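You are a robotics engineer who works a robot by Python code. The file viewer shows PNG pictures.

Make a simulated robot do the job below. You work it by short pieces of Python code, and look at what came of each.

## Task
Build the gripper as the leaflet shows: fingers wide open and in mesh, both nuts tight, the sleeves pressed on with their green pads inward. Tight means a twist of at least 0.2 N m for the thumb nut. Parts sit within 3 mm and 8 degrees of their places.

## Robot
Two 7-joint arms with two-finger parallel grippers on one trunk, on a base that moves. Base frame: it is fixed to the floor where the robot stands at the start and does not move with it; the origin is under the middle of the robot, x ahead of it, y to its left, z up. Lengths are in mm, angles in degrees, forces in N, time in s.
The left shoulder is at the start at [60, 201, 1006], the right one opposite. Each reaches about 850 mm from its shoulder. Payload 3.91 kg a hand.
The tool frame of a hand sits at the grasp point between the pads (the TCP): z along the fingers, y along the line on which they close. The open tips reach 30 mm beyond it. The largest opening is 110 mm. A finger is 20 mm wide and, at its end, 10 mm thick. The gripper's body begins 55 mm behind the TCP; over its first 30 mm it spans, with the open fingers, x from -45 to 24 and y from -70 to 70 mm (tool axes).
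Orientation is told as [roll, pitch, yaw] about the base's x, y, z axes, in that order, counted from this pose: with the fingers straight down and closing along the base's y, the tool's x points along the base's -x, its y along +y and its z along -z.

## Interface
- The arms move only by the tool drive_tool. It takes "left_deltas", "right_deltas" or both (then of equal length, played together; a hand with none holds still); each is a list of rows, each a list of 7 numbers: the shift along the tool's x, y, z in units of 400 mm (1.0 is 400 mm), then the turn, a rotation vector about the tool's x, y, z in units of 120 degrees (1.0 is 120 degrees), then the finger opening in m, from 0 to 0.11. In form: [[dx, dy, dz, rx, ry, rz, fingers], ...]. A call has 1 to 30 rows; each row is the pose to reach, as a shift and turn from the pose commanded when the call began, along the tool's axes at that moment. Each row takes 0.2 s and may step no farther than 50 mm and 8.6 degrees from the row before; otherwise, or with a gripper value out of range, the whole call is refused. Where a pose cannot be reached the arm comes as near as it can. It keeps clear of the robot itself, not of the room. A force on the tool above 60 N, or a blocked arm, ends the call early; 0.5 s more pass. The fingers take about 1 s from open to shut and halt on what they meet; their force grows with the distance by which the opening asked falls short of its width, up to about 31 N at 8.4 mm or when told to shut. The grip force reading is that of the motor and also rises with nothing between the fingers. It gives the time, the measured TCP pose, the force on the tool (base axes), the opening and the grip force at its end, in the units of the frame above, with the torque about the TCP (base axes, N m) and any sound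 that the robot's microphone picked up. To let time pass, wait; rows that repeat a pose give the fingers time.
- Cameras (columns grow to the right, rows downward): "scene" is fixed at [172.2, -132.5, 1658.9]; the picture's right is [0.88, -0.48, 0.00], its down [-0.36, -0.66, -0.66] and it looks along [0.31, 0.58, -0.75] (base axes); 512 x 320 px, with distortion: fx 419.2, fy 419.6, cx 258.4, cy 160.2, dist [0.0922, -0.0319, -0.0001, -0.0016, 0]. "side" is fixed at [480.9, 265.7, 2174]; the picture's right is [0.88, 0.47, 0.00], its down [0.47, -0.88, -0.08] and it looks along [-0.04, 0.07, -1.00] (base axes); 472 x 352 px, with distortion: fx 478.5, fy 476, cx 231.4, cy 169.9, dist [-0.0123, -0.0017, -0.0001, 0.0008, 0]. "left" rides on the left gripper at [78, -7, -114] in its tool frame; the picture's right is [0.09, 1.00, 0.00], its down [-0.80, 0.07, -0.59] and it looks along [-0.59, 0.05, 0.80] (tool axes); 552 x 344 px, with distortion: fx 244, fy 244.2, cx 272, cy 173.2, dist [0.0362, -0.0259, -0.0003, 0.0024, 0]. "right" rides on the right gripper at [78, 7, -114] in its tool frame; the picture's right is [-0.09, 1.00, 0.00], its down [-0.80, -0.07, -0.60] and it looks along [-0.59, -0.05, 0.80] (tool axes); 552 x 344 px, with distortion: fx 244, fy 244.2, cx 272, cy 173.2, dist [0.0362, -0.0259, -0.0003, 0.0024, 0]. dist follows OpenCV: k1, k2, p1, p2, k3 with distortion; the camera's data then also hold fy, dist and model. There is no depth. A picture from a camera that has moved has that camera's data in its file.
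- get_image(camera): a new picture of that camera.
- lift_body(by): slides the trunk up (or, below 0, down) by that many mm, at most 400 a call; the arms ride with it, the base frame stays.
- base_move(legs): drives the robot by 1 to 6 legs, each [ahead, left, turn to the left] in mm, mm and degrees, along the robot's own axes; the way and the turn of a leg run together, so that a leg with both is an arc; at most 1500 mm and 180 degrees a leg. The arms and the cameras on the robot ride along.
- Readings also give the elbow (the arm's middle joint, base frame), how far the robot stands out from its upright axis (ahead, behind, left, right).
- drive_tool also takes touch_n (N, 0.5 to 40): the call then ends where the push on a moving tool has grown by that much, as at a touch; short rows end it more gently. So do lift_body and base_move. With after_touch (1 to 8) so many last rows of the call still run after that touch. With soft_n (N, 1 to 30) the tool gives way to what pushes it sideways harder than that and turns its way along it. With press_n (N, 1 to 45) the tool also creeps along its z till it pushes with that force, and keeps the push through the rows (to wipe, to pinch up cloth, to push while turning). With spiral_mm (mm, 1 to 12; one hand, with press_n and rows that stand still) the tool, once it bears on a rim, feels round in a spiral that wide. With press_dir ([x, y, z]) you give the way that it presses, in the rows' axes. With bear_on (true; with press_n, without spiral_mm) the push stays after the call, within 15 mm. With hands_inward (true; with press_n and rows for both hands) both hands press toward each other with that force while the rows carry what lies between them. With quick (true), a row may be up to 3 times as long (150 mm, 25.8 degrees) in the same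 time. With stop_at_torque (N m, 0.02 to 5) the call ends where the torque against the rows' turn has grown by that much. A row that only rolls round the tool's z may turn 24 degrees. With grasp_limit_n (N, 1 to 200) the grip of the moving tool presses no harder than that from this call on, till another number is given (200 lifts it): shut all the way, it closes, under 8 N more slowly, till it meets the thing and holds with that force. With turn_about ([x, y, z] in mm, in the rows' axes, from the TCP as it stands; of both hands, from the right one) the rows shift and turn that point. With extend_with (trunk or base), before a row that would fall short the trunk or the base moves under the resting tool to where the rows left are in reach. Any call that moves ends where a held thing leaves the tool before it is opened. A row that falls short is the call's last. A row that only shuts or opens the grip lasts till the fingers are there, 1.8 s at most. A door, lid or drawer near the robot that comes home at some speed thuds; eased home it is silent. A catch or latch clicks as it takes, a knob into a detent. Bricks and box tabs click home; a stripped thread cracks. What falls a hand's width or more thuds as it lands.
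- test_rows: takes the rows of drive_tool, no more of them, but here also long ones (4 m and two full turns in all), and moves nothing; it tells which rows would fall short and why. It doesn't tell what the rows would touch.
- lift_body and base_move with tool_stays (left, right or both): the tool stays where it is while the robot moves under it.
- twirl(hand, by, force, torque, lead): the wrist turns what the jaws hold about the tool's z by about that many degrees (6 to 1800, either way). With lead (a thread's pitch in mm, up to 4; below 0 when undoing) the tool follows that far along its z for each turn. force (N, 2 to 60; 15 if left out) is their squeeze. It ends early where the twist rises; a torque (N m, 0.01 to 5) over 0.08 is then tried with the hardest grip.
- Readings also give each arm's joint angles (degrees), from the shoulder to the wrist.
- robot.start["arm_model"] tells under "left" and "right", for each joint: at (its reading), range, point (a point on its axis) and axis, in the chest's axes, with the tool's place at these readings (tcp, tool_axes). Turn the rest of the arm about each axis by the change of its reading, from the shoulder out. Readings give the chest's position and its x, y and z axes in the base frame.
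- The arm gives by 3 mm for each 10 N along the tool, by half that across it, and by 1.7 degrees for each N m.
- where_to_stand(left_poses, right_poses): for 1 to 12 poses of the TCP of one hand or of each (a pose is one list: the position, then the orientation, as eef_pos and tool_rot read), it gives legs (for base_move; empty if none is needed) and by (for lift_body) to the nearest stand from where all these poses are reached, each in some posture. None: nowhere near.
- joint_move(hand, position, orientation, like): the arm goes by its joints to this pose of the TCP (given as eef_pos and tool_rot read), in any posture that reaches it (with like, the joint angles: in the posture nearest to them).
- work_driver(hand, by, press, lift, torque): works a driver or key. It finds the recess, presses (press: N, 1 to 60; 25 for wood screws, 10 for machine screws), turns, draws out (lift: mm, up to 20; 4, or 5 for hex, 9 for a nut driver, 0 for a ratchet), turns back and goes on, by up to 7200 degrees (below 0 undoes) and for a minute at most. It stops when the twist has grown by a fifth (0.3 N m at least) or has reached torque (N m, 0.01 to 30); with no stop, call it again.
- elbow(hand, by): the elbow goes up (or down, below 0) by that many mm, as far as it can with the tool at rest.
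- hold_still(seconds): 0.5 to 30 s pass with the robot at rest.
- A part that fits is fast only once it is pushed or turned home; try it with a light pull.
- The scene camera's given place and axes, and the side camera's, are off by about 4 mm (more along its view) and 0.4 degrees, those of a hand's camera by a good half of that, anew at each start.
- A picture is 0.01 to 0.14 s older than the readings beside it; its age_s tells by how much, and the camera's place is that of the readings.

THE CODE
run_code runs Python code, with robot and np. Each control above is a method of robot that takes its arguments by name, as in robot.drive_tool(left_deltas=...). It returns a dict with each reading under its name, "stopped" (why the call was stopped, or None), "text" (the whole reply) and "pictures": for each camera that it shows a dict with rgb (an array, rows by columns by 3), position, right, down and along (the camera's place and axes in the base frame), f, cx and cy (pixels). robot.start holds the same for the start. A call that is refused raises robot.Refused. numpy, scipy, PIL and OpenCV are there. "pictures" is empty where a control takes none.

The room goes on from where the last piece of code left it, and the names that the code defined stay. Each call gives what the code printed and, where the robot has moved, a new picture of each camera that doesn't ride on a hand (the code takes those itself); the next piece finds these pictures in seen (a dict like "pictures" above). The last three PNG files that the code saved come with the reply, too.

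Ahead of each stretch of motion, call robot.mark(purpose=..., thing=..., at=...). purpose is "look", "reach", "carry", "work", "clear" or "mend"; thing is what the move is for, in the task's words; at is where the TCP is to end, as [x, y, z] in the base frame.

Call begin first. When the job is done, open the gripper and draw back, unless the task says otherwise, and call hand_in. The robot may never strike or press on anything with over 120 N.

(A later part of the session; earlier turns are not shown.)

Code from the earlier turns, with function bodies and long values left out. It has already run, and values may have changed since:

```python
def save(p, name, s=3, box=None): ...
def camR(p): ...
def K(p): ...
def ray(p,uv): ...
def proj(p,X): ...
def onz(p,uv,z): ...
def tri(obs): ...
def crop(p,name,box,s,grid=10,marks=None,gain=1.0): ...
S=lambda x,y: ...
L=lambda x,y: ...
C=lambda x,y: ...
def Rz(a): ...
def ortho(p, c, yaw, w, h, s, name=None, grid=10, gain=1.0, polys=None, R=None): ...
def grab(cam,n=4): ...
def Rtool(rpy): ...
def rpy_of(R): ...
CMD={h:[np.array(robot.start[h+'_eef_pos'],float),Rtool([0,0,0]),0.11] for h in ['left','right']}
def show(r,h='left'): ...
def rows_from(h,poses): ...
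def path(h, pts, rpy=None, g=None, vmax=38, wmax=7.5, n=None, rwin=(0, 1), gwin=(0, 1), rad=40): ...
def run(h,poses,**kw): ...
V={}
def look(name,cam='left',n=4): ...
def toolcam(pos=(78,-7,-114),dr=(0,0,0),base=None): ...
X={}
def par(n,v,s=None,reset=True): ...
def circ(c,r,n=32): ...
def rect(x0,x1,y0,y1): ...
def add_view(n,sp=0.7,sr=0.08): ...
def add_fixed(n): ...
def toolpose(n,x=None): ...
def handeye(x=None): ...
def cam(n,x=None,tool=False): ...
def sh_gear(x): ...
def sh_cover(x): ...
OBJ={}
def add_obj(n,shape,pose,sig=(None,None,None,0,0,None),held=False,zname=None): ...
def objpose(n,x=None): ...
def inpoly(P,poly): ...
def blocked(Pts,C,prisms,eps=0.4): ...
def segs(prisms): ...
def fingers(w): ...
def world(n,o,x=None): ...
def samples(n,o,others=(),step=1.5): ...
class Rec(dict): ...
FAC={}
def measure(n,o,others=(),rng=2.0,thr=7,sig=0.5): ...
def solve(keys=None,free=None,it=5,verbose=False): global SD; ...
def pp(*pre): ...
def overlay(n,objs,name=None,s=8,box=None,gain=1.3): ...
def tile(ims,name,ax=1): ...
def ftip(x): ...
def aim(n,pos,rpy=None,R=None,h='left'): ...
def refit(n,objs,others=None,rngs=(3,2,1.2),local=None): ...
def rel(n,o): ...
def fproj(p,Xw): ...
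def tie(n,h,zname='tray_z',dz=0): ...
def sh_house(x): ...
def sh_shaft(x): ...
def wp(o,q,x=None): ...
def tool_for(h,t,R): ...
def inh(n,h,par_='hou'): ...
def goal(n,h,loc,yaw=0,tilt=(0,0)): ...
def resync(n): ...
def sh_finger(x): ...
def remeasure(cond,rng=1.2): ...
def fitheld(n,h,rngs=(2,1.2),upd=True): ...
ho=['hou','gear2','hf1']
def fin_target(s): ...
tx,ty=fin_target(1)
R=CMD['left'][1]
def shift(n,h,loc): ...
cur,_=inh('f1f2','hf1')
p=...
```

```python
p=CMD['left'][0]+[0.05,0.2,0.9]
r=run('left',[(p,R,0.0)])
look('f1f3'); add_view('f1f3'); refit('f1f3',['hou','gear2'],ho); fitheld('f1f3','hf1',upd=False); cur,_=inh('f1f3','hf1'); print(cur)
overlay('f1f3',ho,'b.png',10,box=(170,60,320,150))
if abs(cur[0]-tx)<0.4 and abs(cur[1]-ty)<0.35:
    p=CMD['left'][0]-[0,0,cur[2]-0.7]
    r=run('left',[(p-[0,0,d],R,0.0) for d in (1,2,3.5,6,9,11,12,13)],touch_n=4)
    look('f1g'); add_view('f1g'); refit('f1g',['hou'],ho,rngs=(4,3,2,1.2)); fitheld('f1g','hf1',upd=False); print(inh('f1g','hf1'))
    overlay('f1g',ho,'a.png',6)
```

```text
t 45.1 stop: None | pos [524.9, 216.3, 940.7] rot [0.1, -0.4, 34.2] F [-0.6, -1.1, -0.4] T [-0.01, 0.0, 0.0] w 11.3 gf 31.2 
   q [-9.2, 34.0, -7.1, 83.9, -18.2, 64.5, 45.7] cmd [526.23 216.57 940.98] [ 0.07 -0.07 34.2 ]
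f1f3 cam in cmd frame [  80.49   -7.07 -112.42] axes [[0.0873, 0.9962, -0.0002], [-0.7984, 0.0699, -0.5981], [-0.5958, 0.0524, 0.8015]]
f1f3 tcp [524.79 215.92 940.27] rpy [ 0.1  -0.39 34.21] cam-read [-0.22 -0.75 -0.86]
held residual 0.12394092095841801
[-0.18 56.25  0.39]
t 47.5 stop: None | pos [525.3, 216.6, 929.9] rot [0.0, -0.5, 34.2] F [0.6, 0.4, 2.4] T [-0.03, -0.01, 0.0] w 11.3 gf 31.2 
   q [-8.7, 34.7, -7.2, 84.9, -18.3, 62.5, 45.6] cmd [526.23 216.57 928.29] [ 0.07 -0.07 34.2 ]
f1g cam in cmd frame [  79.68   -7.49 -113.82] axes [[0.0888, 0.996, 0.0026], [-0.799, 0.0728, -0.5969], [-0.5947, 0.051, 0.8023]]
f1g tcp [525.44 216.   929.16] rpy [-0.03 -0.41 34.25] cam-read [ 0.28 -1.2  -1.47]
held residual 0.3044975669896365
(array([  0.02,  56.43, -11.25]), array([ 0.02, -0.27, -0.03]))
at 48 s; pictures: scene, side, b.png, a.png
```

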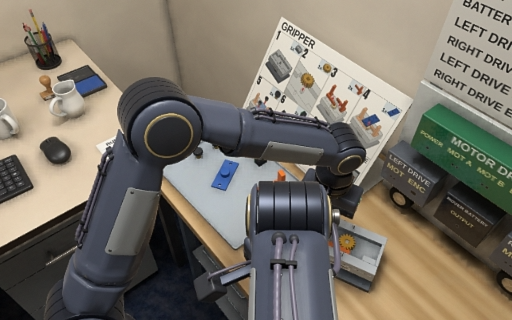

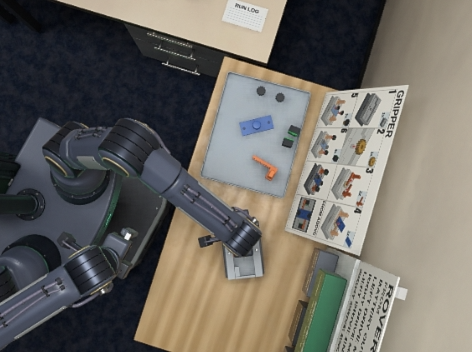

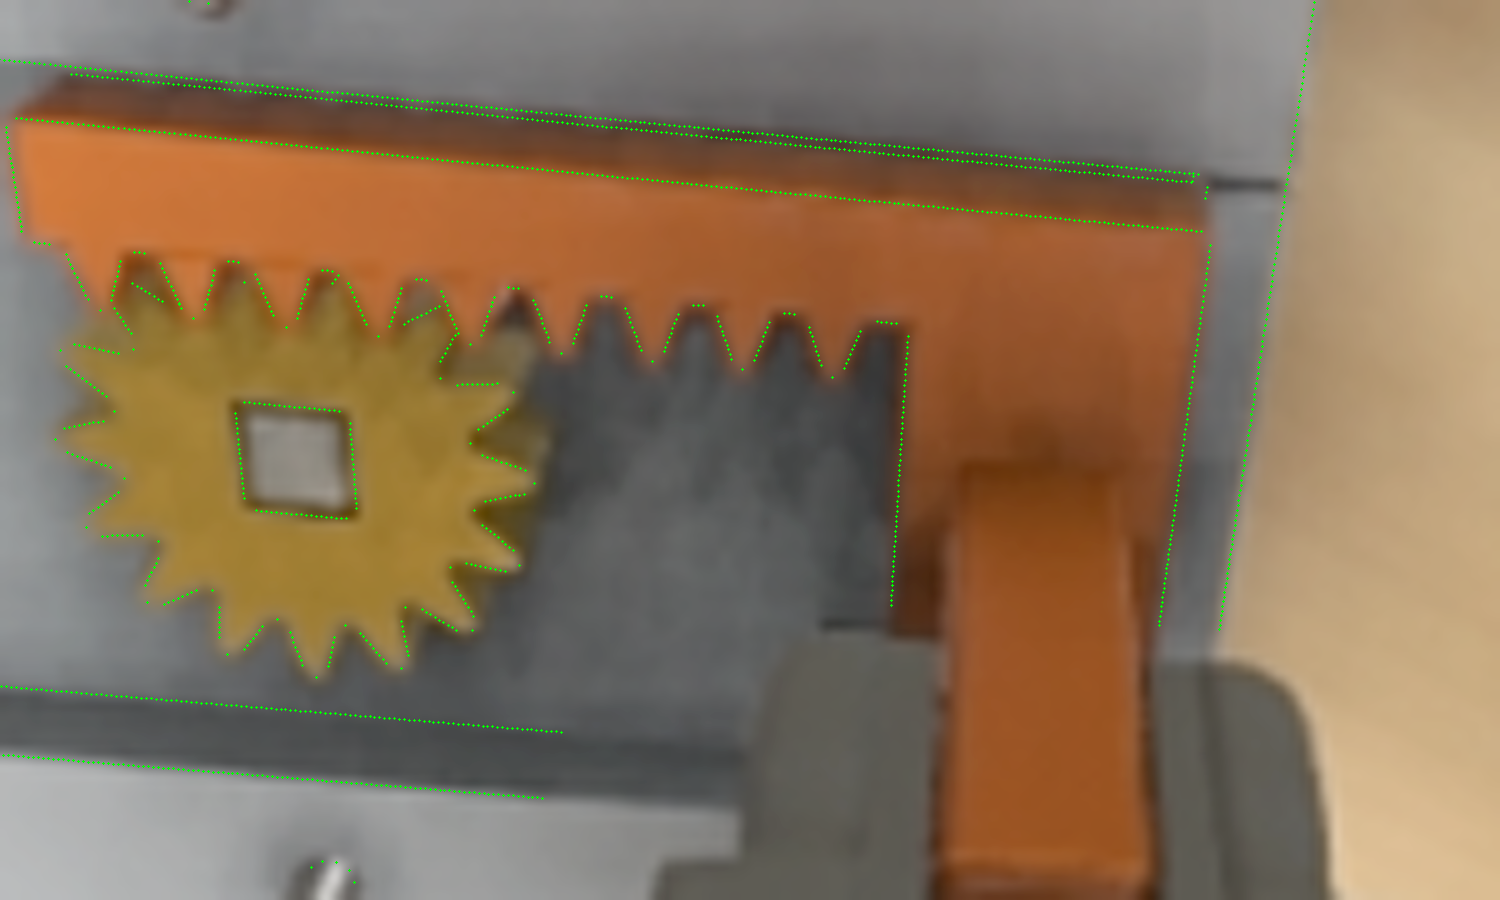

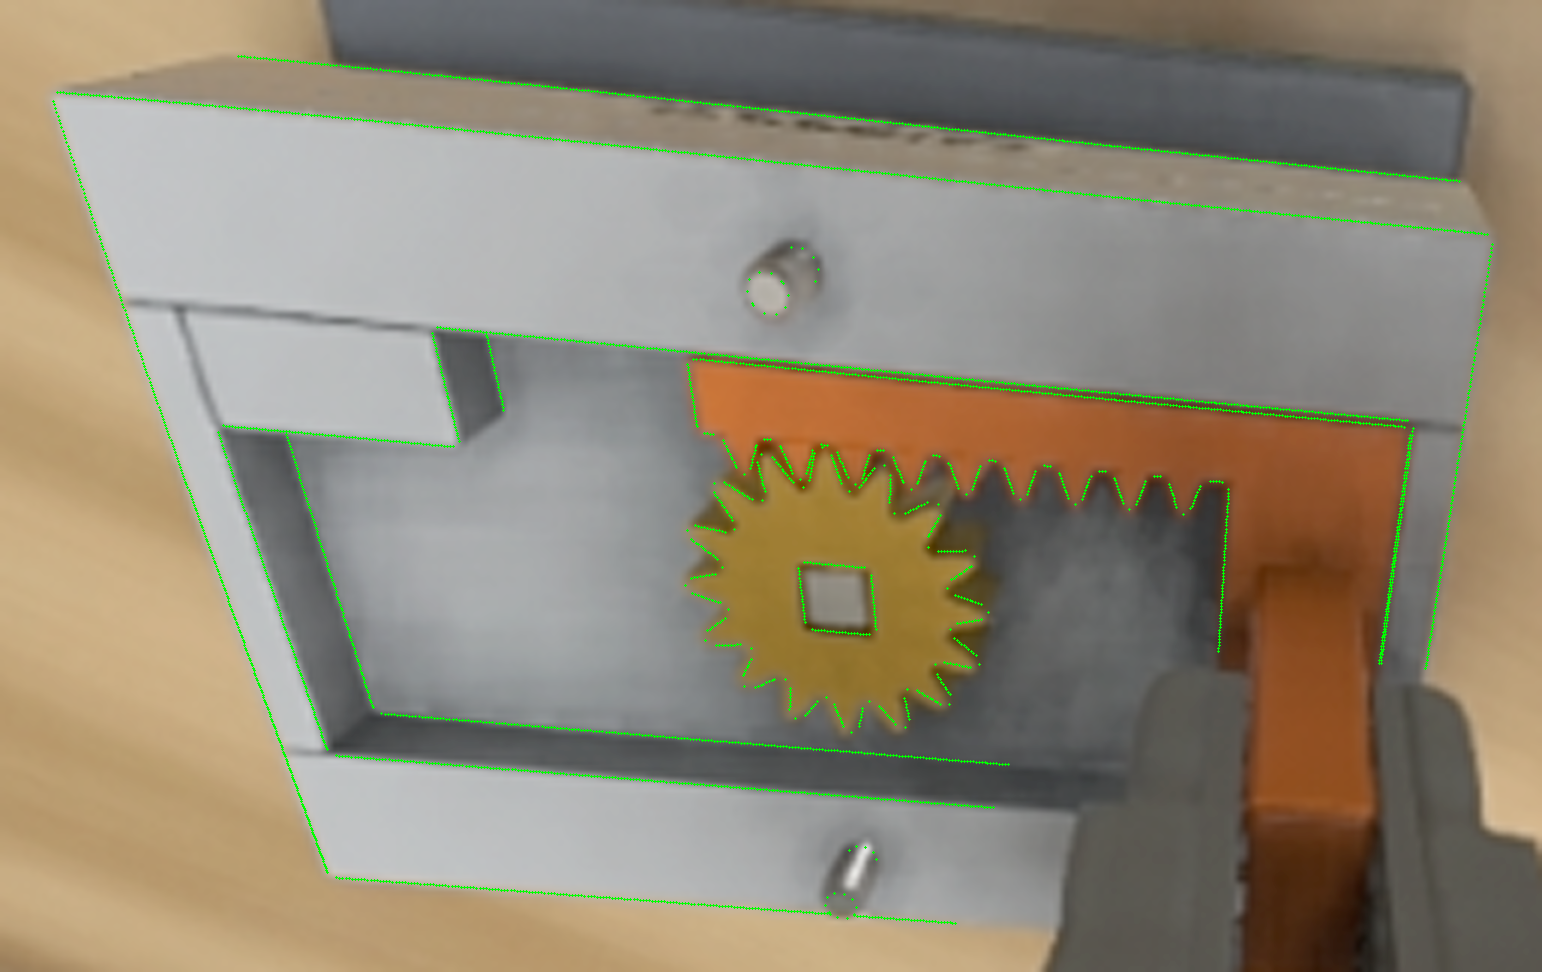

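```python
A8=lambda x,y:((x+.5)/8-.5+235,(y+.5)/8-.5+10)
B7=lambda x,y:((x+.5)/7-.5+280,(y+.5)/7-.5+75)
cs,cd=cam('scene0'),cam('side0')
LF=[]
for nm,a,b in [('TL',(372,55),(903,70)),('TR',(1428,715),(556,1267)),('BL',(38,835),(325,125)),('BR',(878,1578),(33,1087))]:
    t=tri([(cs,A8(*a)),(cd,B7(*b))]); LF.append(t[0]); print(nm,t)
LF=np.array(LF); nl=np.linalg.svd(LF-LF.mean(0))[2][2]; nl*=np.sign(nl[2]); print(nl)
def leaf_d(q): return (np.array(q)-LF.mean(0))@nl
for z,dx in [(844,15+10),(874,15+20),(929,70),(990,70)]: print(z,leaf_d([528+dx,391+45,z]))
solve(); pp('f2','hou.','gear2')
```

```text
TL (array([ 708.1 ,  711.42, 1065.21]), [array([0.3, 0. ]), array([-0.2, -0.3])])
TR (array([ 785.07,  299.61, 1067.78]), [array([0.7, 0. ]), array([-0.2, -0.5])])
BL (array([560.32, 679.96, 813.95]), [array([0.1, 0. ]), array([-0. , -0.1])])
BR (array([638.47, 272.19, 806.74]), [array([-0.1, -0. ]), array([0. , 0.1])])
[-0.85 -0.16  0.51]
844 62.87937799173723
874 69.5708172794756
929 67.71727732945828
990 98.55104182712233
f2.x=528.71(0.88)  f2.y=391.57(0.70)  f2.z=0.00(0.00)  f2.a=0.00(0.00)  f2.b=0.00(0.00)  f2.c=267.73(0.13)
hou.x=556.59(0.33)  hou.y=168.75(0.29)  hou.z=870.53(0.82)  hou.a=0.00(0.00)  hou.b=0.00(0.00)  hou.c=34.21(0.06)
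gear2.x=-0.03(0.07)  gear2.y=0.18(0.04)  gear2.z=-11.11(0.35)  gear2.a=0.00(0.00)  gear2.b=0.00(0.00)  gear2.c=-0.11(0.09)
at 48 s; pictures: none, as the robot has not moved
```

```python
robot.mark(purpose='clear',thing='rack finger',at=[525,216,975])
c=CMD['left'][0].copy(); R=CMD['left'][1]
r=run('left',[(c+[0,0,0.5],R,0.028)])
look('f1h'); add_view('f1h')
add_obj('fA',sh_finger,[0,56.3,-11.8,0,0,0],(1,1,1,0,0,2)); OBJ['fA']['parent']='hou'
ho=['hou','gear2','fA']; refit('f1h',['hou'],ho)
for rng in (2,1.2):
    for o in ['fA','gear2']: measure('f1h',o,ho,rng)
    solve([('f1h','fA')],free=lambda u:u.startswith('fA'))
pp('fA'); print(np.median(abs(FAC[('f1h','gear2')](X)))*.5)
tg=np.array([X['f2.x'],X['f2.y'],X['tray_z']+69+8])
p,e=aim('f1h',tg,[0,0,X['f2.c']-180])
robot.mark(purpose='reach',thing='second rack finger',at=[round(tg[0]),round(tg[1]),874])
c=CMD['left'][0].copy()
ps=path('left',[c+[0,0,55],p+[0,0,75],p],e,0.028,vmax=40,rwin=(0.2,0.85),rad=25); print(len(ps))
r=run('left',ps)
look('f2a'); add_view('f2a'); refit('f2a',['f2','cov'],rngs=(5,3,2,1.2)); print(rel('f2a','f2'))
overlay('f2a',['cov','f2'],'a.png',3,box=(0,0,552,240))
```

```text
t 48.3 stop: None | pos [524.8, 216.3, 927.3] rot [0.0, -0.3, 34.2] F [0.3, -0.1, -0.4] T [0.01, 0.01, -0.01] w 28.0 gf 0.1 
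   q [-8.6, 34.7, -7.2, 85.0, -18.3, 62.4, 45.6] cmd [526.23 216.57 928.79] [ 0.07 -0.07 34.2 ]
f1h cam in cmd frame [  80.05   -5.19 -112.02] axes [[0.0891, 0.996, 0.002], [-0.7988, 0.0726, -0.5972], [-0.5949, 0.0516, 0.8021]]
f1h tcp [524.38 216.74 927.23] rpy [-0.01 -0.32 34.26] cam-read [-0.84  0.89 -0.15]
fA.x=-0.95(0.09)  fA.y=56.69(0.06)  fA.z=-10.68(0.26)  fA.a=0.00(0.00)  fA.b=0.00(0.00)  fA.c=0.05(0.09)
0.3777455221313939
15
t 52.0 stop: None | pos [531.6, 391.8, 880.9] rot [0.1, 0.3, 87.3] F [-0.8, 0.6, 0.0] T [0.02, -0.01, -0.02] w 28.0 gf 0.0 
   q [6.7, 38.8, -18.2, 75.9, -8.4, 59.9, 70.7] cmd [530.42 392.07 882.7 ] [ 0.01  0.21 87.7 ]
f2a cam in cmd frame [  79.34   -5.14 -112.51] axes [[0.0809, 0.9967, -0.0021], [-0.8019, 0.0638, -0.594], [-0.592, 0.0497, 0.8044]]
f2a tcp [530.18 391.34 881.08] rpy [ 0.11  0.24 87.32] cam-read [-2.84 -0.92  0.36]
(array([  1.06,   1.48, -76.92]), array([   0.16,    0.23, -179.53]))
at 52 s; pictures: scene, side, a.png
```

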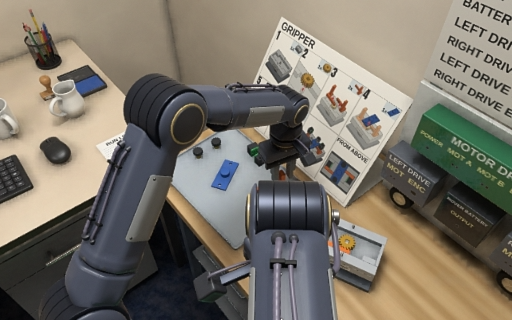

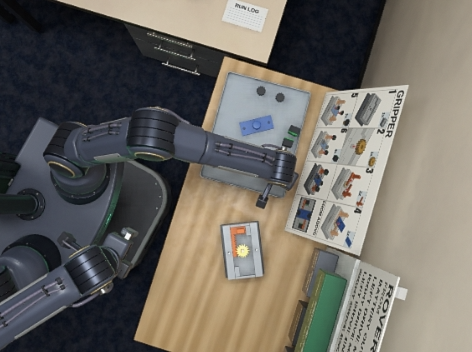

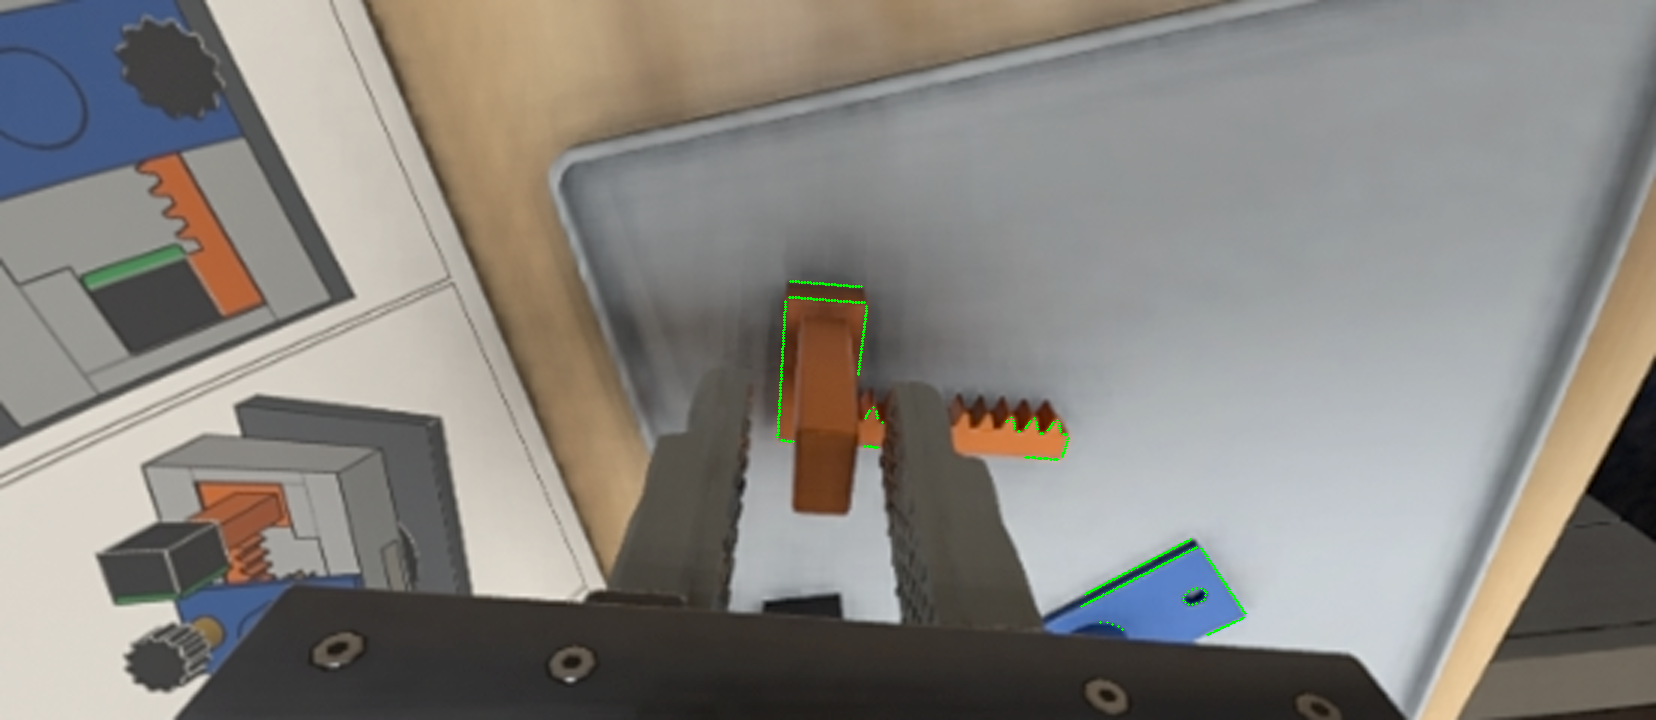

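```python
add_obj('gear3',sh_gear,[0,0.2,-11.1,0,0,0],(1,1,1,0,0,5)); OBJ['gear3']['parent']='hou'
FAC.pop(('f1h','gear2')); ho=['hou','gear3','fA']
for rng in (2,1.2,1.2):
    measure('f1h','gear3',ho,rng); solve([('f1h','gear3')],free=lambda u:u.startswith('gear3'))
pp('gear3','gear2','f1h','f1g'); print([ (k,round(np.median(abs(FAC[k](X)))*.5,2)) for k in FAC if k[0] in('f1h','f1g')])
overlay('f1h',ho,'a.png',10,box=(170,60,320,160)); crop(V['f1h'],'b.png',(170,60,320,160),10,grid=0,gain=1.3)
```

```text
gear3.x=0.47(0.26)  gear3.y=-0.12(0.17)  gear3.z=-11.42(0.57)  gear3.a=0.00(0.00)  gear3.b=0.00(0.00)  gear3.c=-1.71(0.19)
gear2.x=-0.03(0.00)  gear2.y=0.18(0.00)  gear2.z=-11.11(0.00)  gear2.a=0.00(0.00)  gear2.b=0.00(0.00)  gear2.c=-0.11(0.00)
f1h.x=0.14(0.00)  f1h.y=-0.68(0.00)  f1h.z=0.67(0.00)  f1h.a=0.04(0.00)  f1h.b=0.07(0.00)  f1h.c=-0.01(0.00)
f1g.x=-0.25(0.00)  f1g.y=-0.17(0.00)  f1g.z=-0.24(0.00)  f1g.a=0.05(0.00)  f1g.b=0.09(0.00)  f1g.c=-0.01(0.00)
[(('f1g', 'hou'), np.float64(0.12)), (('f1g', 'hf1'), np.float64(0.28)), (('f1h', 'hou'), np.float64(0.12)), (('f1h', 'fA'), np.float64(0.17)), (('f1h', 'gear3'), np.float64(0.1))]
at 52 s; pictures: a.png, b.png
```

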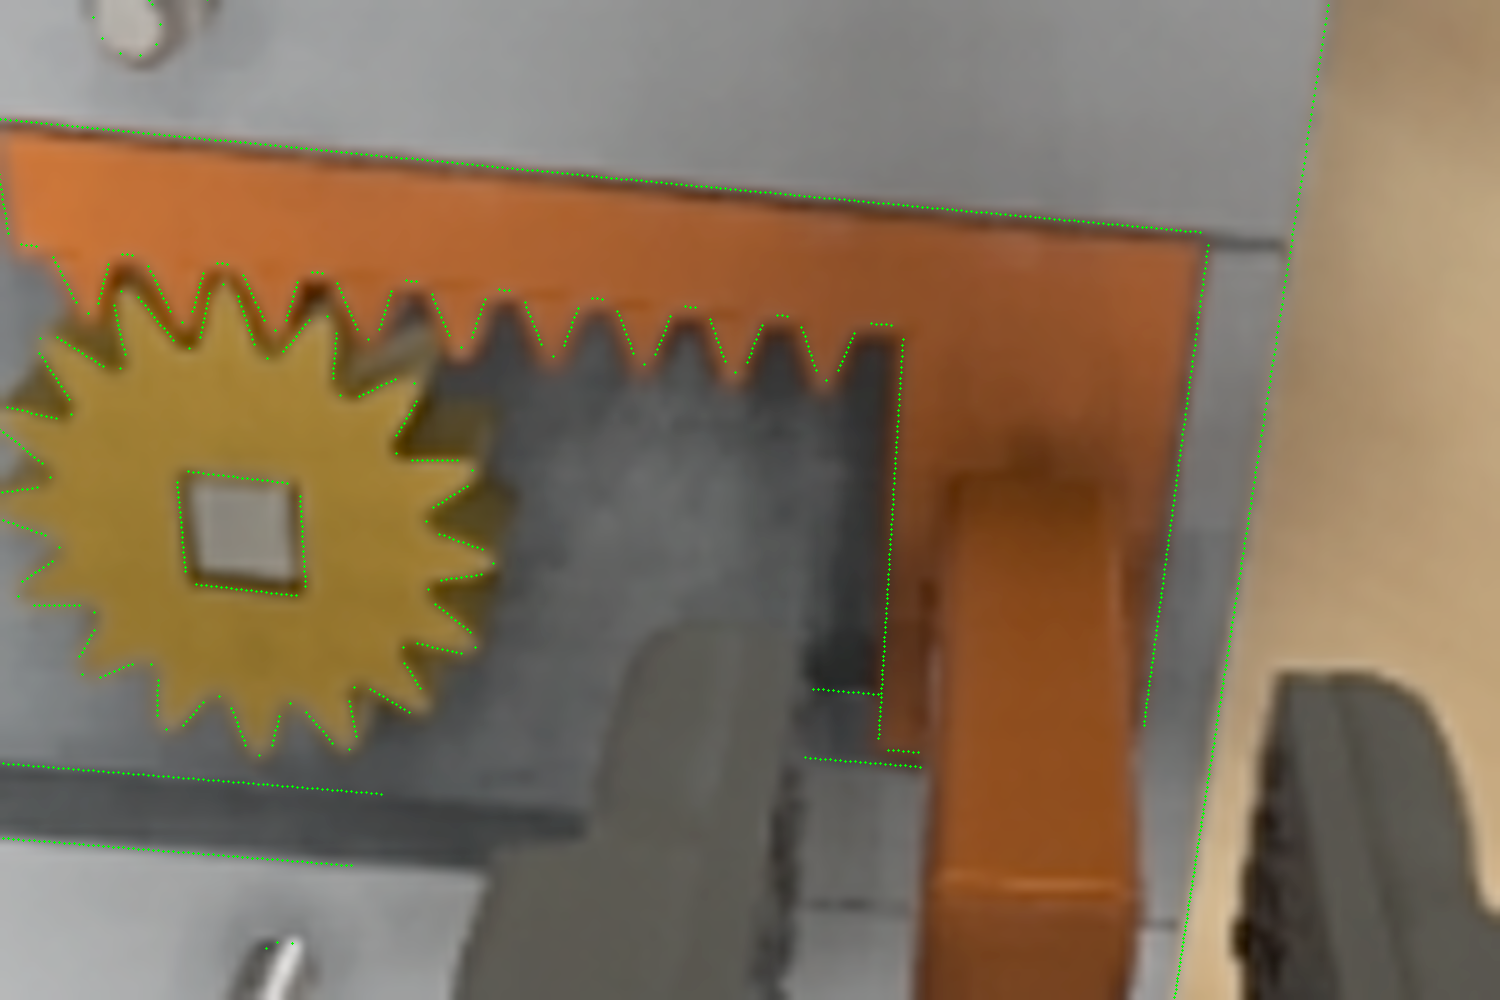

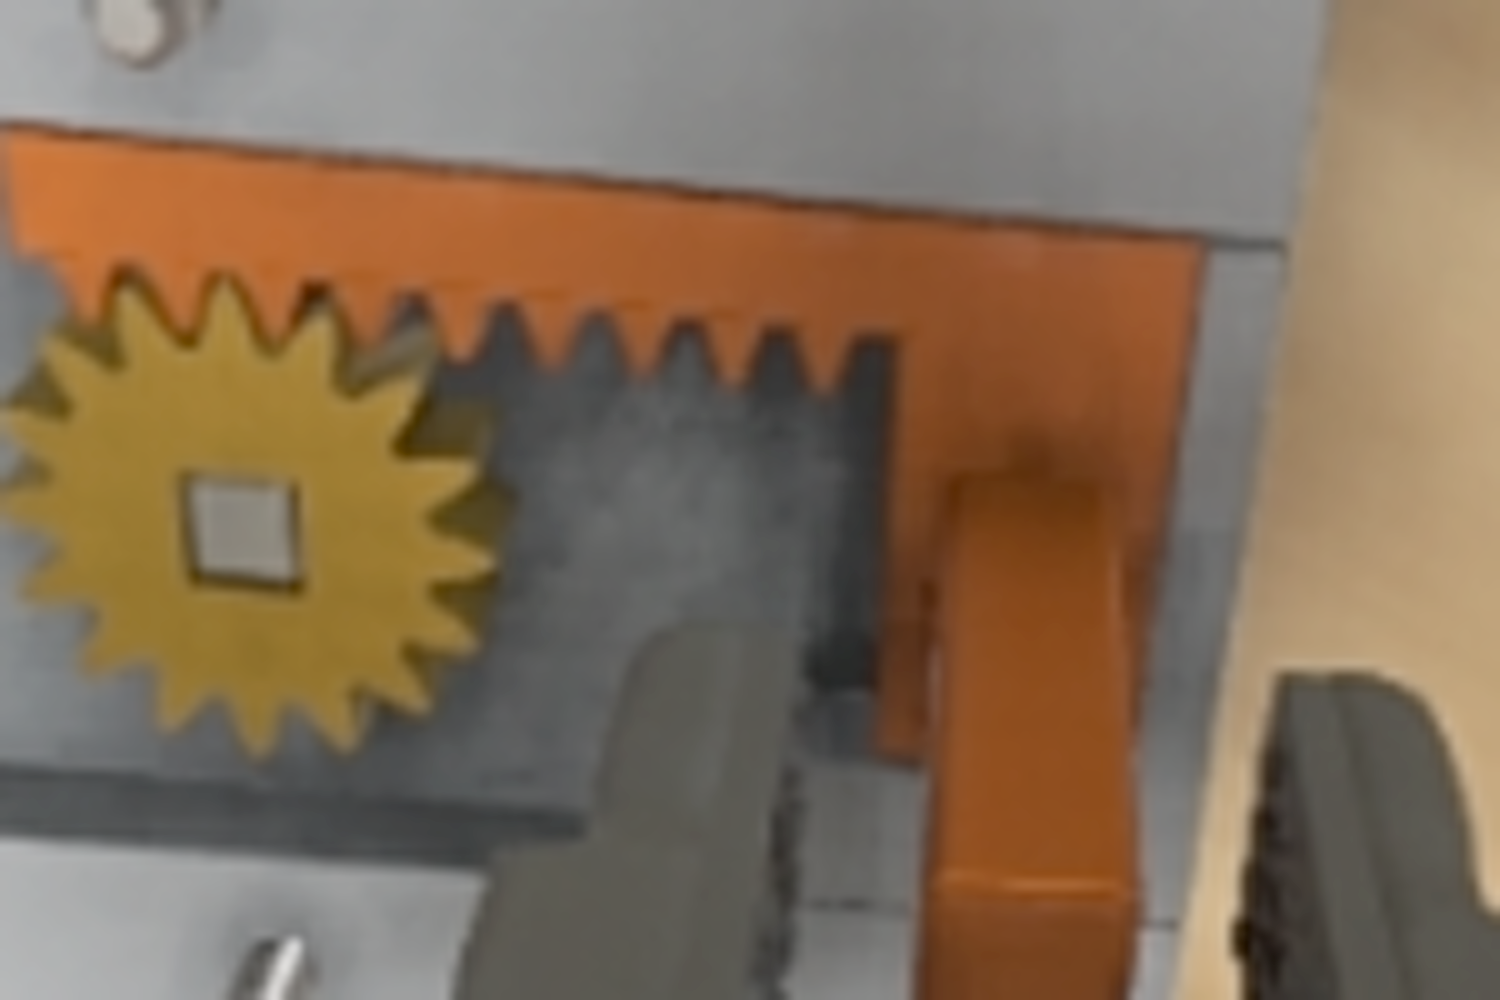

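```python
ct=cam('f2a',tool=True)
for uv in [(985/3,460/3),(953/3,452/3),(935/3,388/3),(1035/3,625/3)]:
    o,d=ray(ct,uv); print(o+d*(10-o[0])/d[0])
def fingers(w):
    o=[]
    for s in (1,-1):
        o.append((rect(-10.5,10.5,s*(w/2+.5),s*(w/2+12)),5,30.5,'o')); o.append((rect(-10.5,10.5,s*(w/2+.5),s*(w/2+17)),-60,9,'o'))
    return o
FAC.pop(('f1h','fA')); FAC.pop(('f1g','hf1'))
solve()
tg=np.array([X['f2.x'],X['f2.y'],X['tray_z']+69]); p,e=aim('f2a',tg,[0,0,X['f2.c']-180])
print(p-CMD['left'][0],e)
p[:2]=CMD['left'][0][:2]+0.6*(p-CMD['left'][0])[:2]
ps=path('left',[p],e,n=3); ps+=[(ps[-1][0],ps[-1][1],0.0)]
r=run('left',ps)
look('f2c'); add_view('f2c'); refit('f2c',['cov'],rngs=(3,2,1.2)); d,a=rel('f2c','f2'); print(d,a)
add_obj('hf2',sh_finger,[d[0],0,d[2],0,0,180],(3,3,2,0.3,2,3),held=True); tie('f2c','hf2')
fitheld('f2c','hf2',(3,2,1.2)); solve(); pp('hf2','he.'); overlay('f2c',['hf2'],'a.png',9)
```

```text
[10.   28.91 -1.16]
[10.   23.5   0.77]
[10.   23.61 26.09]
[ 10.    27.75 -42.22]
[-1.62  0.74 -7.79] [-0.14 -0.02 88.21]
t 53.8 stop: None | pos [527.8, 390.6, 874.9] rot [0.1, 0.1, 88.3] F [-0.2, 0.4, -0.6] T [-0.02, -0.01, 0.0] w 11.2 gf 31.3 
   q [6.6, 39.2, -18.7, 76.8, -8.4, 58.6, 71.7] cmd [529.45 392.52 874.91] [-0.14 -0.02 88.21]
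f2c cam in cmd frame [  80.72   -6.35 -114.11] axes [[0.0897, 0.996, -0.0039], [-0.8002, 0.0697, -0.5957], [-0.593, 0.0566, 0.8032]]
f2c tcp [527.92 390.34 875.06] rpy [ 0.1  -0.03 88.33] cam-read [ 0.24 -0.51  0.33]
[  0.73   0.01 -70.37] [  0.09  -0.04 179.51]
held residual 0.09463889590241717
hf2.x=0.82(0.69)  hf2.y=0.21(0.80)  hf2.z=-70.41(0.79)  hf2.a=0.08(0.20)  hf2.b=0.02(0.28)  hf2.c=179.67(0.18)
he.x=-2.31(0.30)  he.y=-0.16(0.15)  he.z=2.31(0.73)  he.a=-0.10(0.03)  he.b=-0.05(0.03)  he.c=-0.18(0.05)
at 54 s; pictures: scene, side, a.png
```

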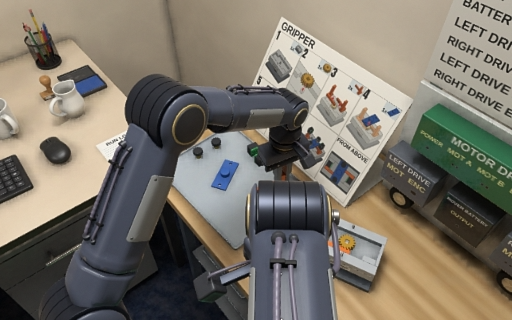

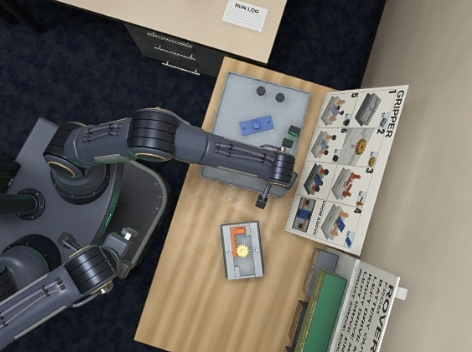

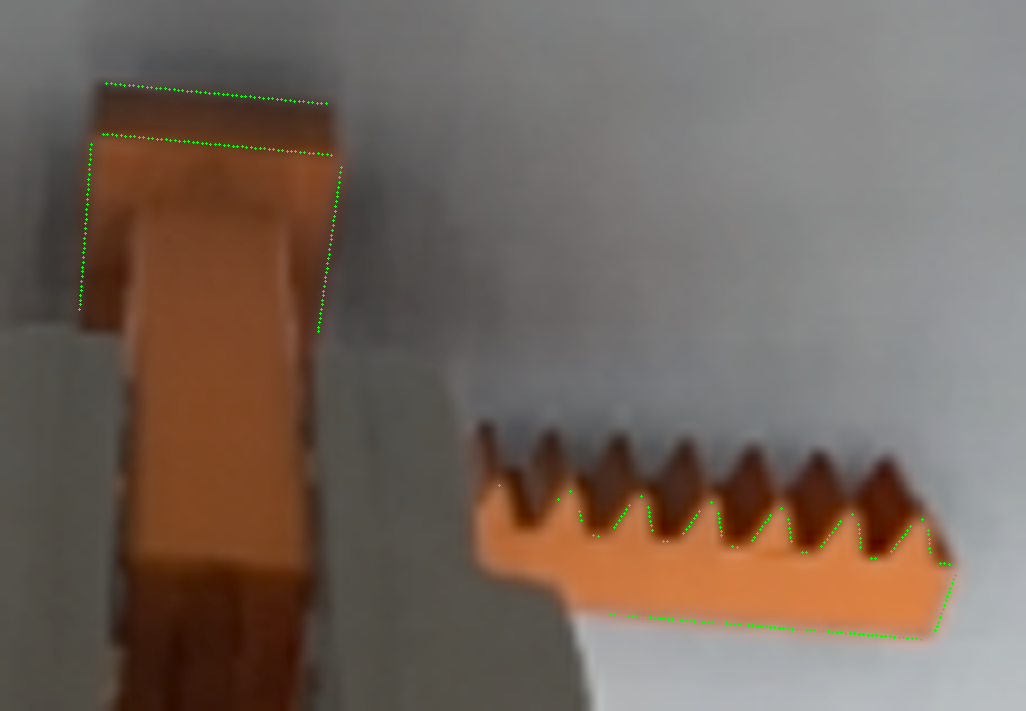

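```python
def fin_target(s,gn='gear3'):
    y=s*X[gn+'.y']+X['fin_t0']+6.5*X['fin_p']-16*np.sin(np.radians(X[gn+'.c']))
    x=((-X['hou_x']+X['fin_xo'])+(X['hou_bx']-X['fin_xi']))/2-0.1
    return s*x,s*y
tx,ty=fin_target(-1); print(tx,ty)
p,e=goal('f2c','hf2',(tx,ty,5.5),180); print(p,e)
robot.mark(purpose='carry',thing='second rack finger',at=[round(p[0]),round(p[1]),929])
c=CMD['left'][0].copy()
ps=path('left',[c+[0,0,60],(540,290,1022),[p[0],p[1],1022],p],e,vmax=42,rwin=(0.12,0.75),rad=35); ps+=[ps[-1]]; print(len(ps))
r=run('left',ps)
look('f2d'); add_view('f2d'); ho=['hou','gear3','fA','hf2']; refit('f2d',['hou'],ho,rngs=(4,3,2,1.2)); fitheld('f2d','hf2'); measure('f2d','gear3',ho,1.2); solve()
pp('hf2','gear3'); print(inh('f2d','hf2'),fin_target(-1))
overlay('f2d',ho,'a.png',6)
```

```text
-0.03944618977229783 -56.22750773915544
[588.32 123.25 946.11] [-0.15  0.03 34.46]
17
t 57.7 stop: None | pos [588.3, 122.6, 945.4] rot [-0.2, 0.0, 34.4] F [0.5, 0.0, -0.1] T [0.0, -0.02, -0.03] w 11.2 gf 31.1 
   q [-16.2, 48.0, -5.6, 64.2, -16.1, 72.6, 52.2] cmd [588.32 123.25 946.11] [-0.15  0.03 34.46]
f2d cam in cmd frame [  80.39   -8.79 -113.53] axes [[0.0884, 0.9961, 0.0008], [-0.7995, 0.0714, -0.5964], [-0.5942, 0.052, 0.8027]]
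f2d tcp [587.99 121.64 945.66] rpy [-0.19 -0.09 34.46] cam-read [-0.62 -1.91  0.52]
held residual 0.11324729979717797
hf2.x=0.80(0.68)  hf2.y=0.20(0.80)  hf2.z=-70.39(0.77)  hf2.a=0.07(0.19)  hf2.b=0.01(0.27)  hf2.c=179.74(0.14)
gear3.x=0.11(0.08)  gear3.y=0.11(0.05)  gear3.z=-10.82(0.34)  gear3.a=0.00(0.00)  gear3.b=0.00(0.00)  gear3.c=-1.80(0.14)
(array([  0.39, -56.49,   4.03]), array([   0.32,    0.18, -179.99])) (np.float64(-0.04703226186227791), np.float64(-56.03744610533549))
at 58 s; pictures: scene, side, a.png
```

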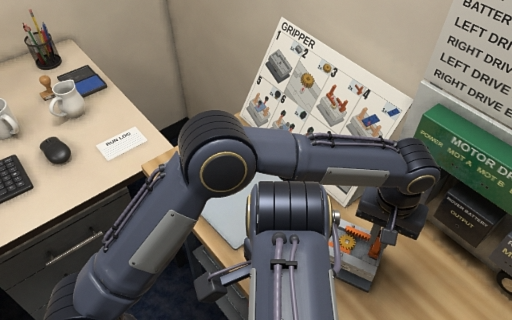

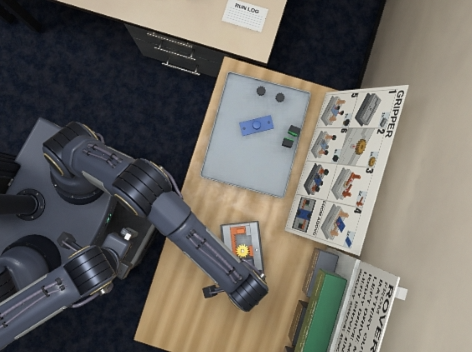

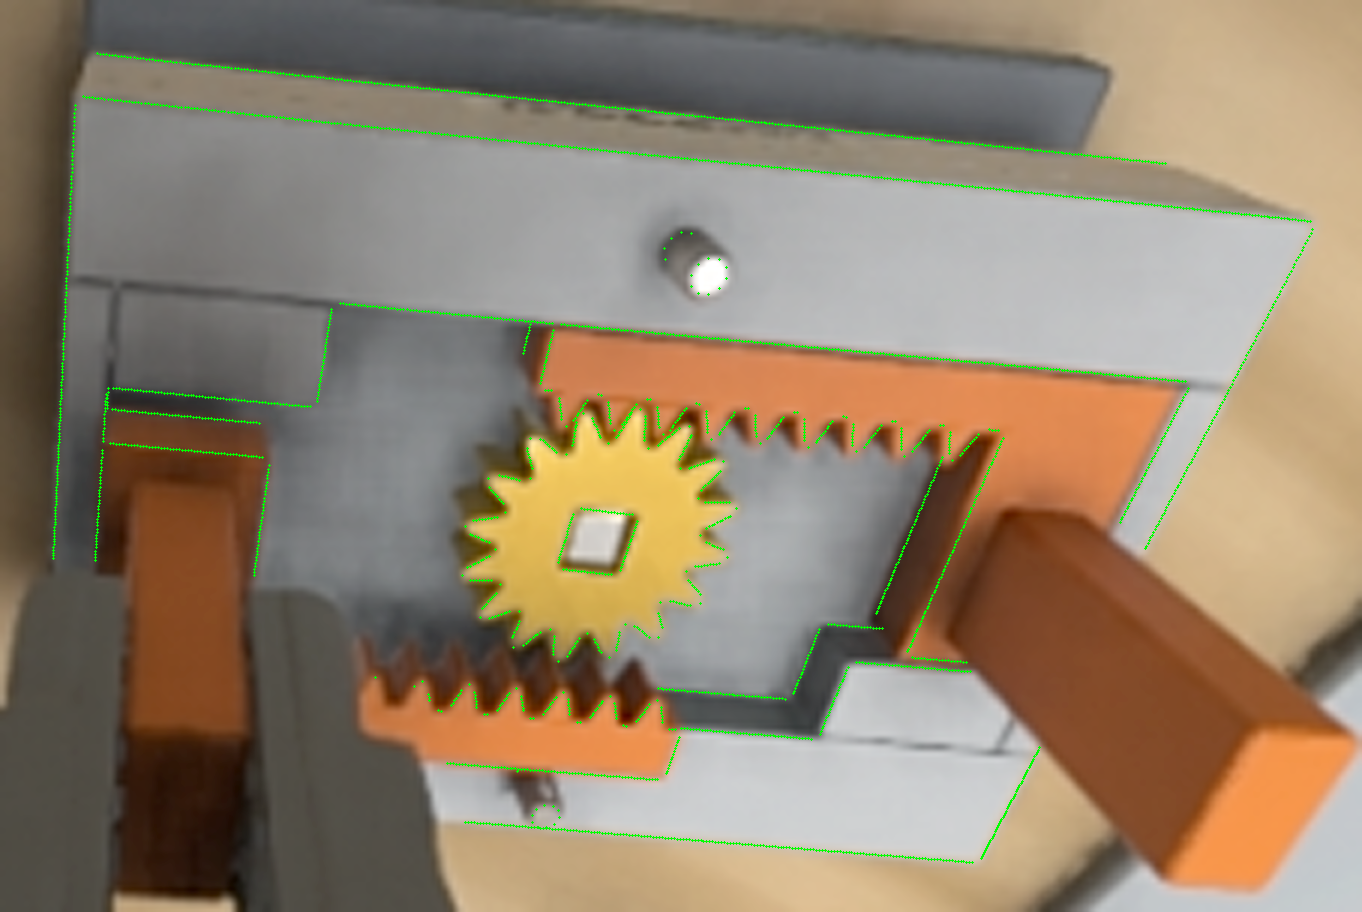

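```python
tx,ty=fin_target(-1); cur,_=inh('f2d','hf2'); R=CMD['left'][1]
p=shift('f2d','hf2',(cur[0]+0.8*(tx-cur[0]),cur[1]+0.5*(ty-cur[1]),1.2))
r=run('left',path('left',[p],n=2)+[(p,R,0.0)])
look('f2e'); add_view('f2e'); refit('f2e',['hou','gear3'],ho); fitheld('f2e','hf2',upd=False); cur,a=inh('f2e','hf2'); print(cur,a)
def down2(n,cur):
    p=CMD['left'][0]-[0,0,cur[2]]
    r=run('left',[(p-[0,0,d],R,0.0) for d in (0,1,2,3.5,6,9,11,12,13)],touch_n=4)
    look(n); add_view(n); refit(n,['hou'],ho,rngs=(4,3,2,1.2)); print(inh(n,'hf2')); overlay(n,ho,'a.png',6)
if abs(cur[0]-tx)<0.4 and abs(cur[1]-ty)<0.35: down2('f2g',cur)
```

```text
t 58.3 stop: None | pos [587.8, 121.4, 942.9] rot [-0.2, 0.0, 34.4] F [-0.4, 0.2, -1.3] T [0.0, -0.02, -0.01] w 11.2 gf 30.5 
   q [-16.2, 48.1, -5.7, 64.5, -16.2, 72.3, 52.3] cmd [587.91 123.24 943.27] [-0.15  0.03 34.46]
f2e cam in cmd frame [  81.81   -8.77 -113.46] axes [[0.0879, 0.9961, -0.0], [-0.7986, 0.0704, -0.5977], [-0.5954, 0.0526, 0.8017]]
f2e tcp [586.99 120.73 943.02] rpy [-0.16 -0.13 34.45] cam-read [-1.62 -1.35  0.25]
held residual 0.12801289025800328
[ -0.08 -56.52   2.04] [   0.29    0.21 -180.  ]
at 58 s; pictures: scene, side
```

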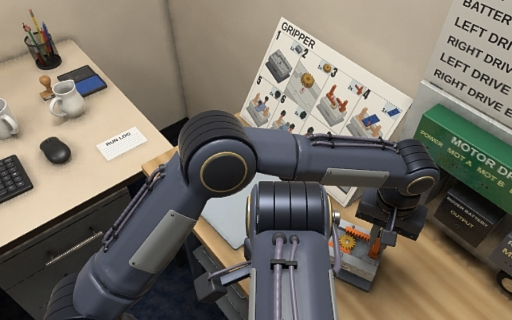

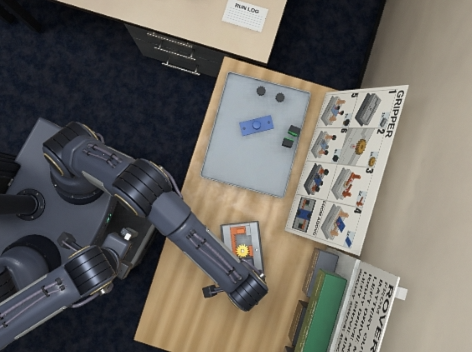

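```python
p=shift('f2e','hf2',(cur[0]+0.05,cur[1]+0.35,0))
r=run('left',[(p-[0,0,d],R,0.0) for d in (-1.5,-0.8,0,1,2,3.5,6,9,11,12,13)],touch_n=4)
n='f2g'; look(n); add_view(n); refit(n,['hou'],ho,rngs=(4,3,2,1.2)); print(inh(n,'hf2')); overlay(n,ho,'a.png',6)
```

```text
t 60.7 stop: None | pos [587.4, 123.0, 929.9] rot [0.0, -0.2, 34.5] F [-1.0, -0.4, 2.4] T [0.1, 0.08, 0.02] w 11.2 gf 31.0 
   q [-15.8, 48.9, -5.9, 65.5, -16.2, 70.5, 52.4] cmd [587.75 123.56 928.24] [-0.15  0.03 34.46]
f2g cam in cmd frame [  79.48   -9.19 -115.4 ] axes [[0.0895, 0.996, -0.003], [-0.7997, 0.0701, -0.5963], [-0.5937, 0.0558, 0.8027]]
f2g tcp [587.57 122.3  929.91] rpy [ 0.02 -0.18 34.55] cam-read [ 0.33 -1.41  0.01]
(array([  0.27, -55.12, -11.83]), array([   0.12,    0.17, -179.95]))
at 61 s; pictures: scene, side, a.png
```

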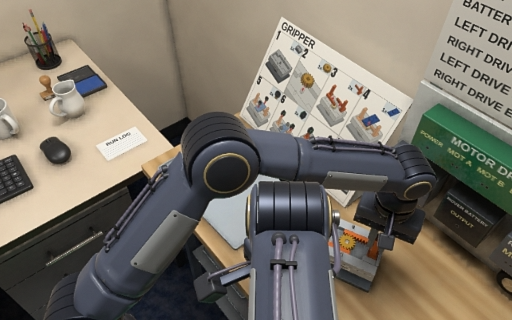

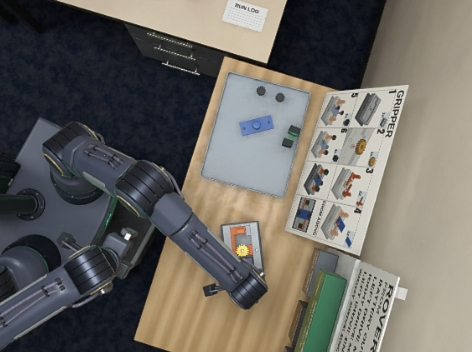

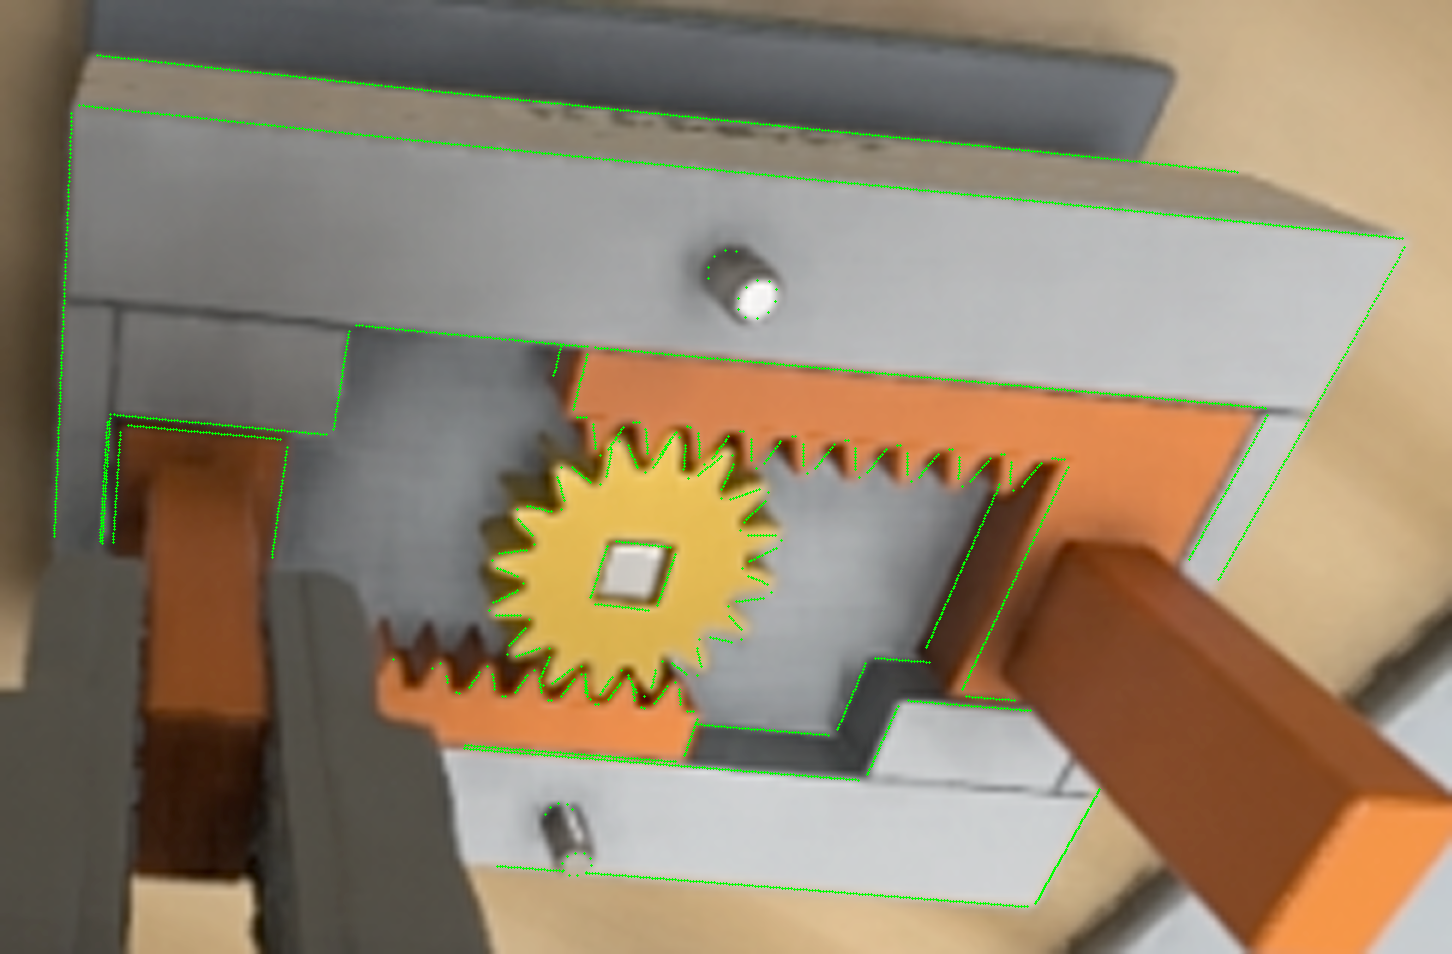

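```python
robot.mark(purpose='clear',thing='second rack finger',at=[588,122,985])
c=CMD['left'][0].copy(); R=CMD['left'][1]; c1=c+Rz(34.2)@[0,-0.5,0.6]
r=run('left',[(c1,R,0.0),(c1,R,0.0),(c1,R,0.028)])
look('f2h'); add_view('f2h')
add_obj('gear4',sh_gear,[0,0,-11.1,0,0,0],(1,1,.3,0,0,5)); OBJ['gear4']['parent']='hou'
add_obj('fB',sh_finger,[0,-55.6,-11.83,0,0,180],(1,1,0,0,0,2)); OBJ['fB']['parent']='hou'
add_obj('fA',sh_finger,[0,56,-11.83,0,0,0],(1,1,0,0,0,2)); OBJ['fA']['parent']='hou'
ho=['hou','gear4','fA','fB']; refit('f2h',['hou'],ho)
for rng in (2,1.2,1.0):
    for o in ho[1:]: measure('f2h',o,ho,rng)
    solve([('f2h',o) for o in ho[1:]],free=lambda u:u.startswith(('fA','fB','gear4')))
pp('fA','fB','gear4'); overlay('f2h',ho,'b.png',6)
tg=np.array([X['cov.x'],X['cov.y'],X['tray_z']+X['cov_h']+1.5+30+7])
p,e=aim('f2h',tg,[0,0,X['cov.c']])
robot.mark(purpose='reach',thing='cover',at=[round(tg[0]),round(tg[1]),840])
c=CMD['left'][0].copy()
ps=path('left',[c+[0,0,62],(505,290,990),p+[0,0,55],p],e,0.038,vmax=44,rwin=(0.2,0.8),gwin=(0.3,0.7),rad=30); print(len(ps))
r=run('left',ps)
look('c1'); add_view('c1'); refit('c1',['cov'],rngs=(5,3,2,1.2)); print(rel('c1','cov'))
overlay('c1',['cov'],'a.png',3,box=(0,0,552,240))
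```

```text
t 61.8 stop: None | pos [587.7, 122.3, 927.7] rot [0.1, -0.1, 34.5] F [0.0, 0.0, 0.4] T [0.0, 0.01, 0.02] w 28.4 gf 0.2 
   q [-15.8, 49.2, -5.9, 65.3, -16.2, 70.6, 52.4] cmd [588.04 123.15 928.84] [-0.15  0.03 34.46]
f2h cam in cmd frame [  80.48   -8.73 -113.6 ] axes [[0.0894, 0.996, -0.0045], [-0.8002, 0.0691, -0.5957], [-0.593, 0.0569, 0.8032]]
f2h tcp [587.23 121.68 928.17] rpy [ 0.11 -0.1  34.54] cam-read [-0.94 -1.25  0.95]
fA.x=-0.63(0.06)  fA.y=56.07(0.05)  fA.z=-11.83(0.00)  fA.a=0.00(0.00)  fA.b=0.00(0.00)  fA.c=-0.08(0.09)
fB.x=-0.80(0.10)  fB.y=-55.26(0.09)  fB.z=-11.83(0.00)  fB.a=0.00(0.00)  fB.b=0.00(0.00)  fB.c=178.84(0.14)
gear4.x=-0.15(0.13)  gear4.y=0.19(0.11)  gear4.z=-11.14(0.27)  gear4.a=0.00(0.00)  gear4.b=0.00(0.00)  gear4.c=0.65(0.18)
17
t 65.6 stop: None | pos [427.6, 504.3, 848.3] rot [-0.2, -0.2, 41.5] F [0.5, 0.7, 0.6] T [-0.01, -0.01, -0.03] w 38.2 gf 0.0 
   q [26.6, 31.4, -13.9, 86.0, -10.7, 51.0, 9.6] cmd [427.45 502.93 848.42] [-0.2   0.07 41.85]
c1 cam in cmd frame [  79.96   -5.07 -114.56] axes [[0.0837, 0.9965, 0.001], [-0.7978, 0.0676, -0.5991], [-0.597, 0.0493, 0.8007]]
c1 tcp [426.55 503.84 848.91] rpy [-0.21 -0.26 41.58] cam-read [-2.09 -0.93  1.22]
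(array([ -1.19,  -1.16, -43.89]), array([0.22, 0.32, 0.25]))
at 66 s; pictures: scene, side, b.png, a.png
```

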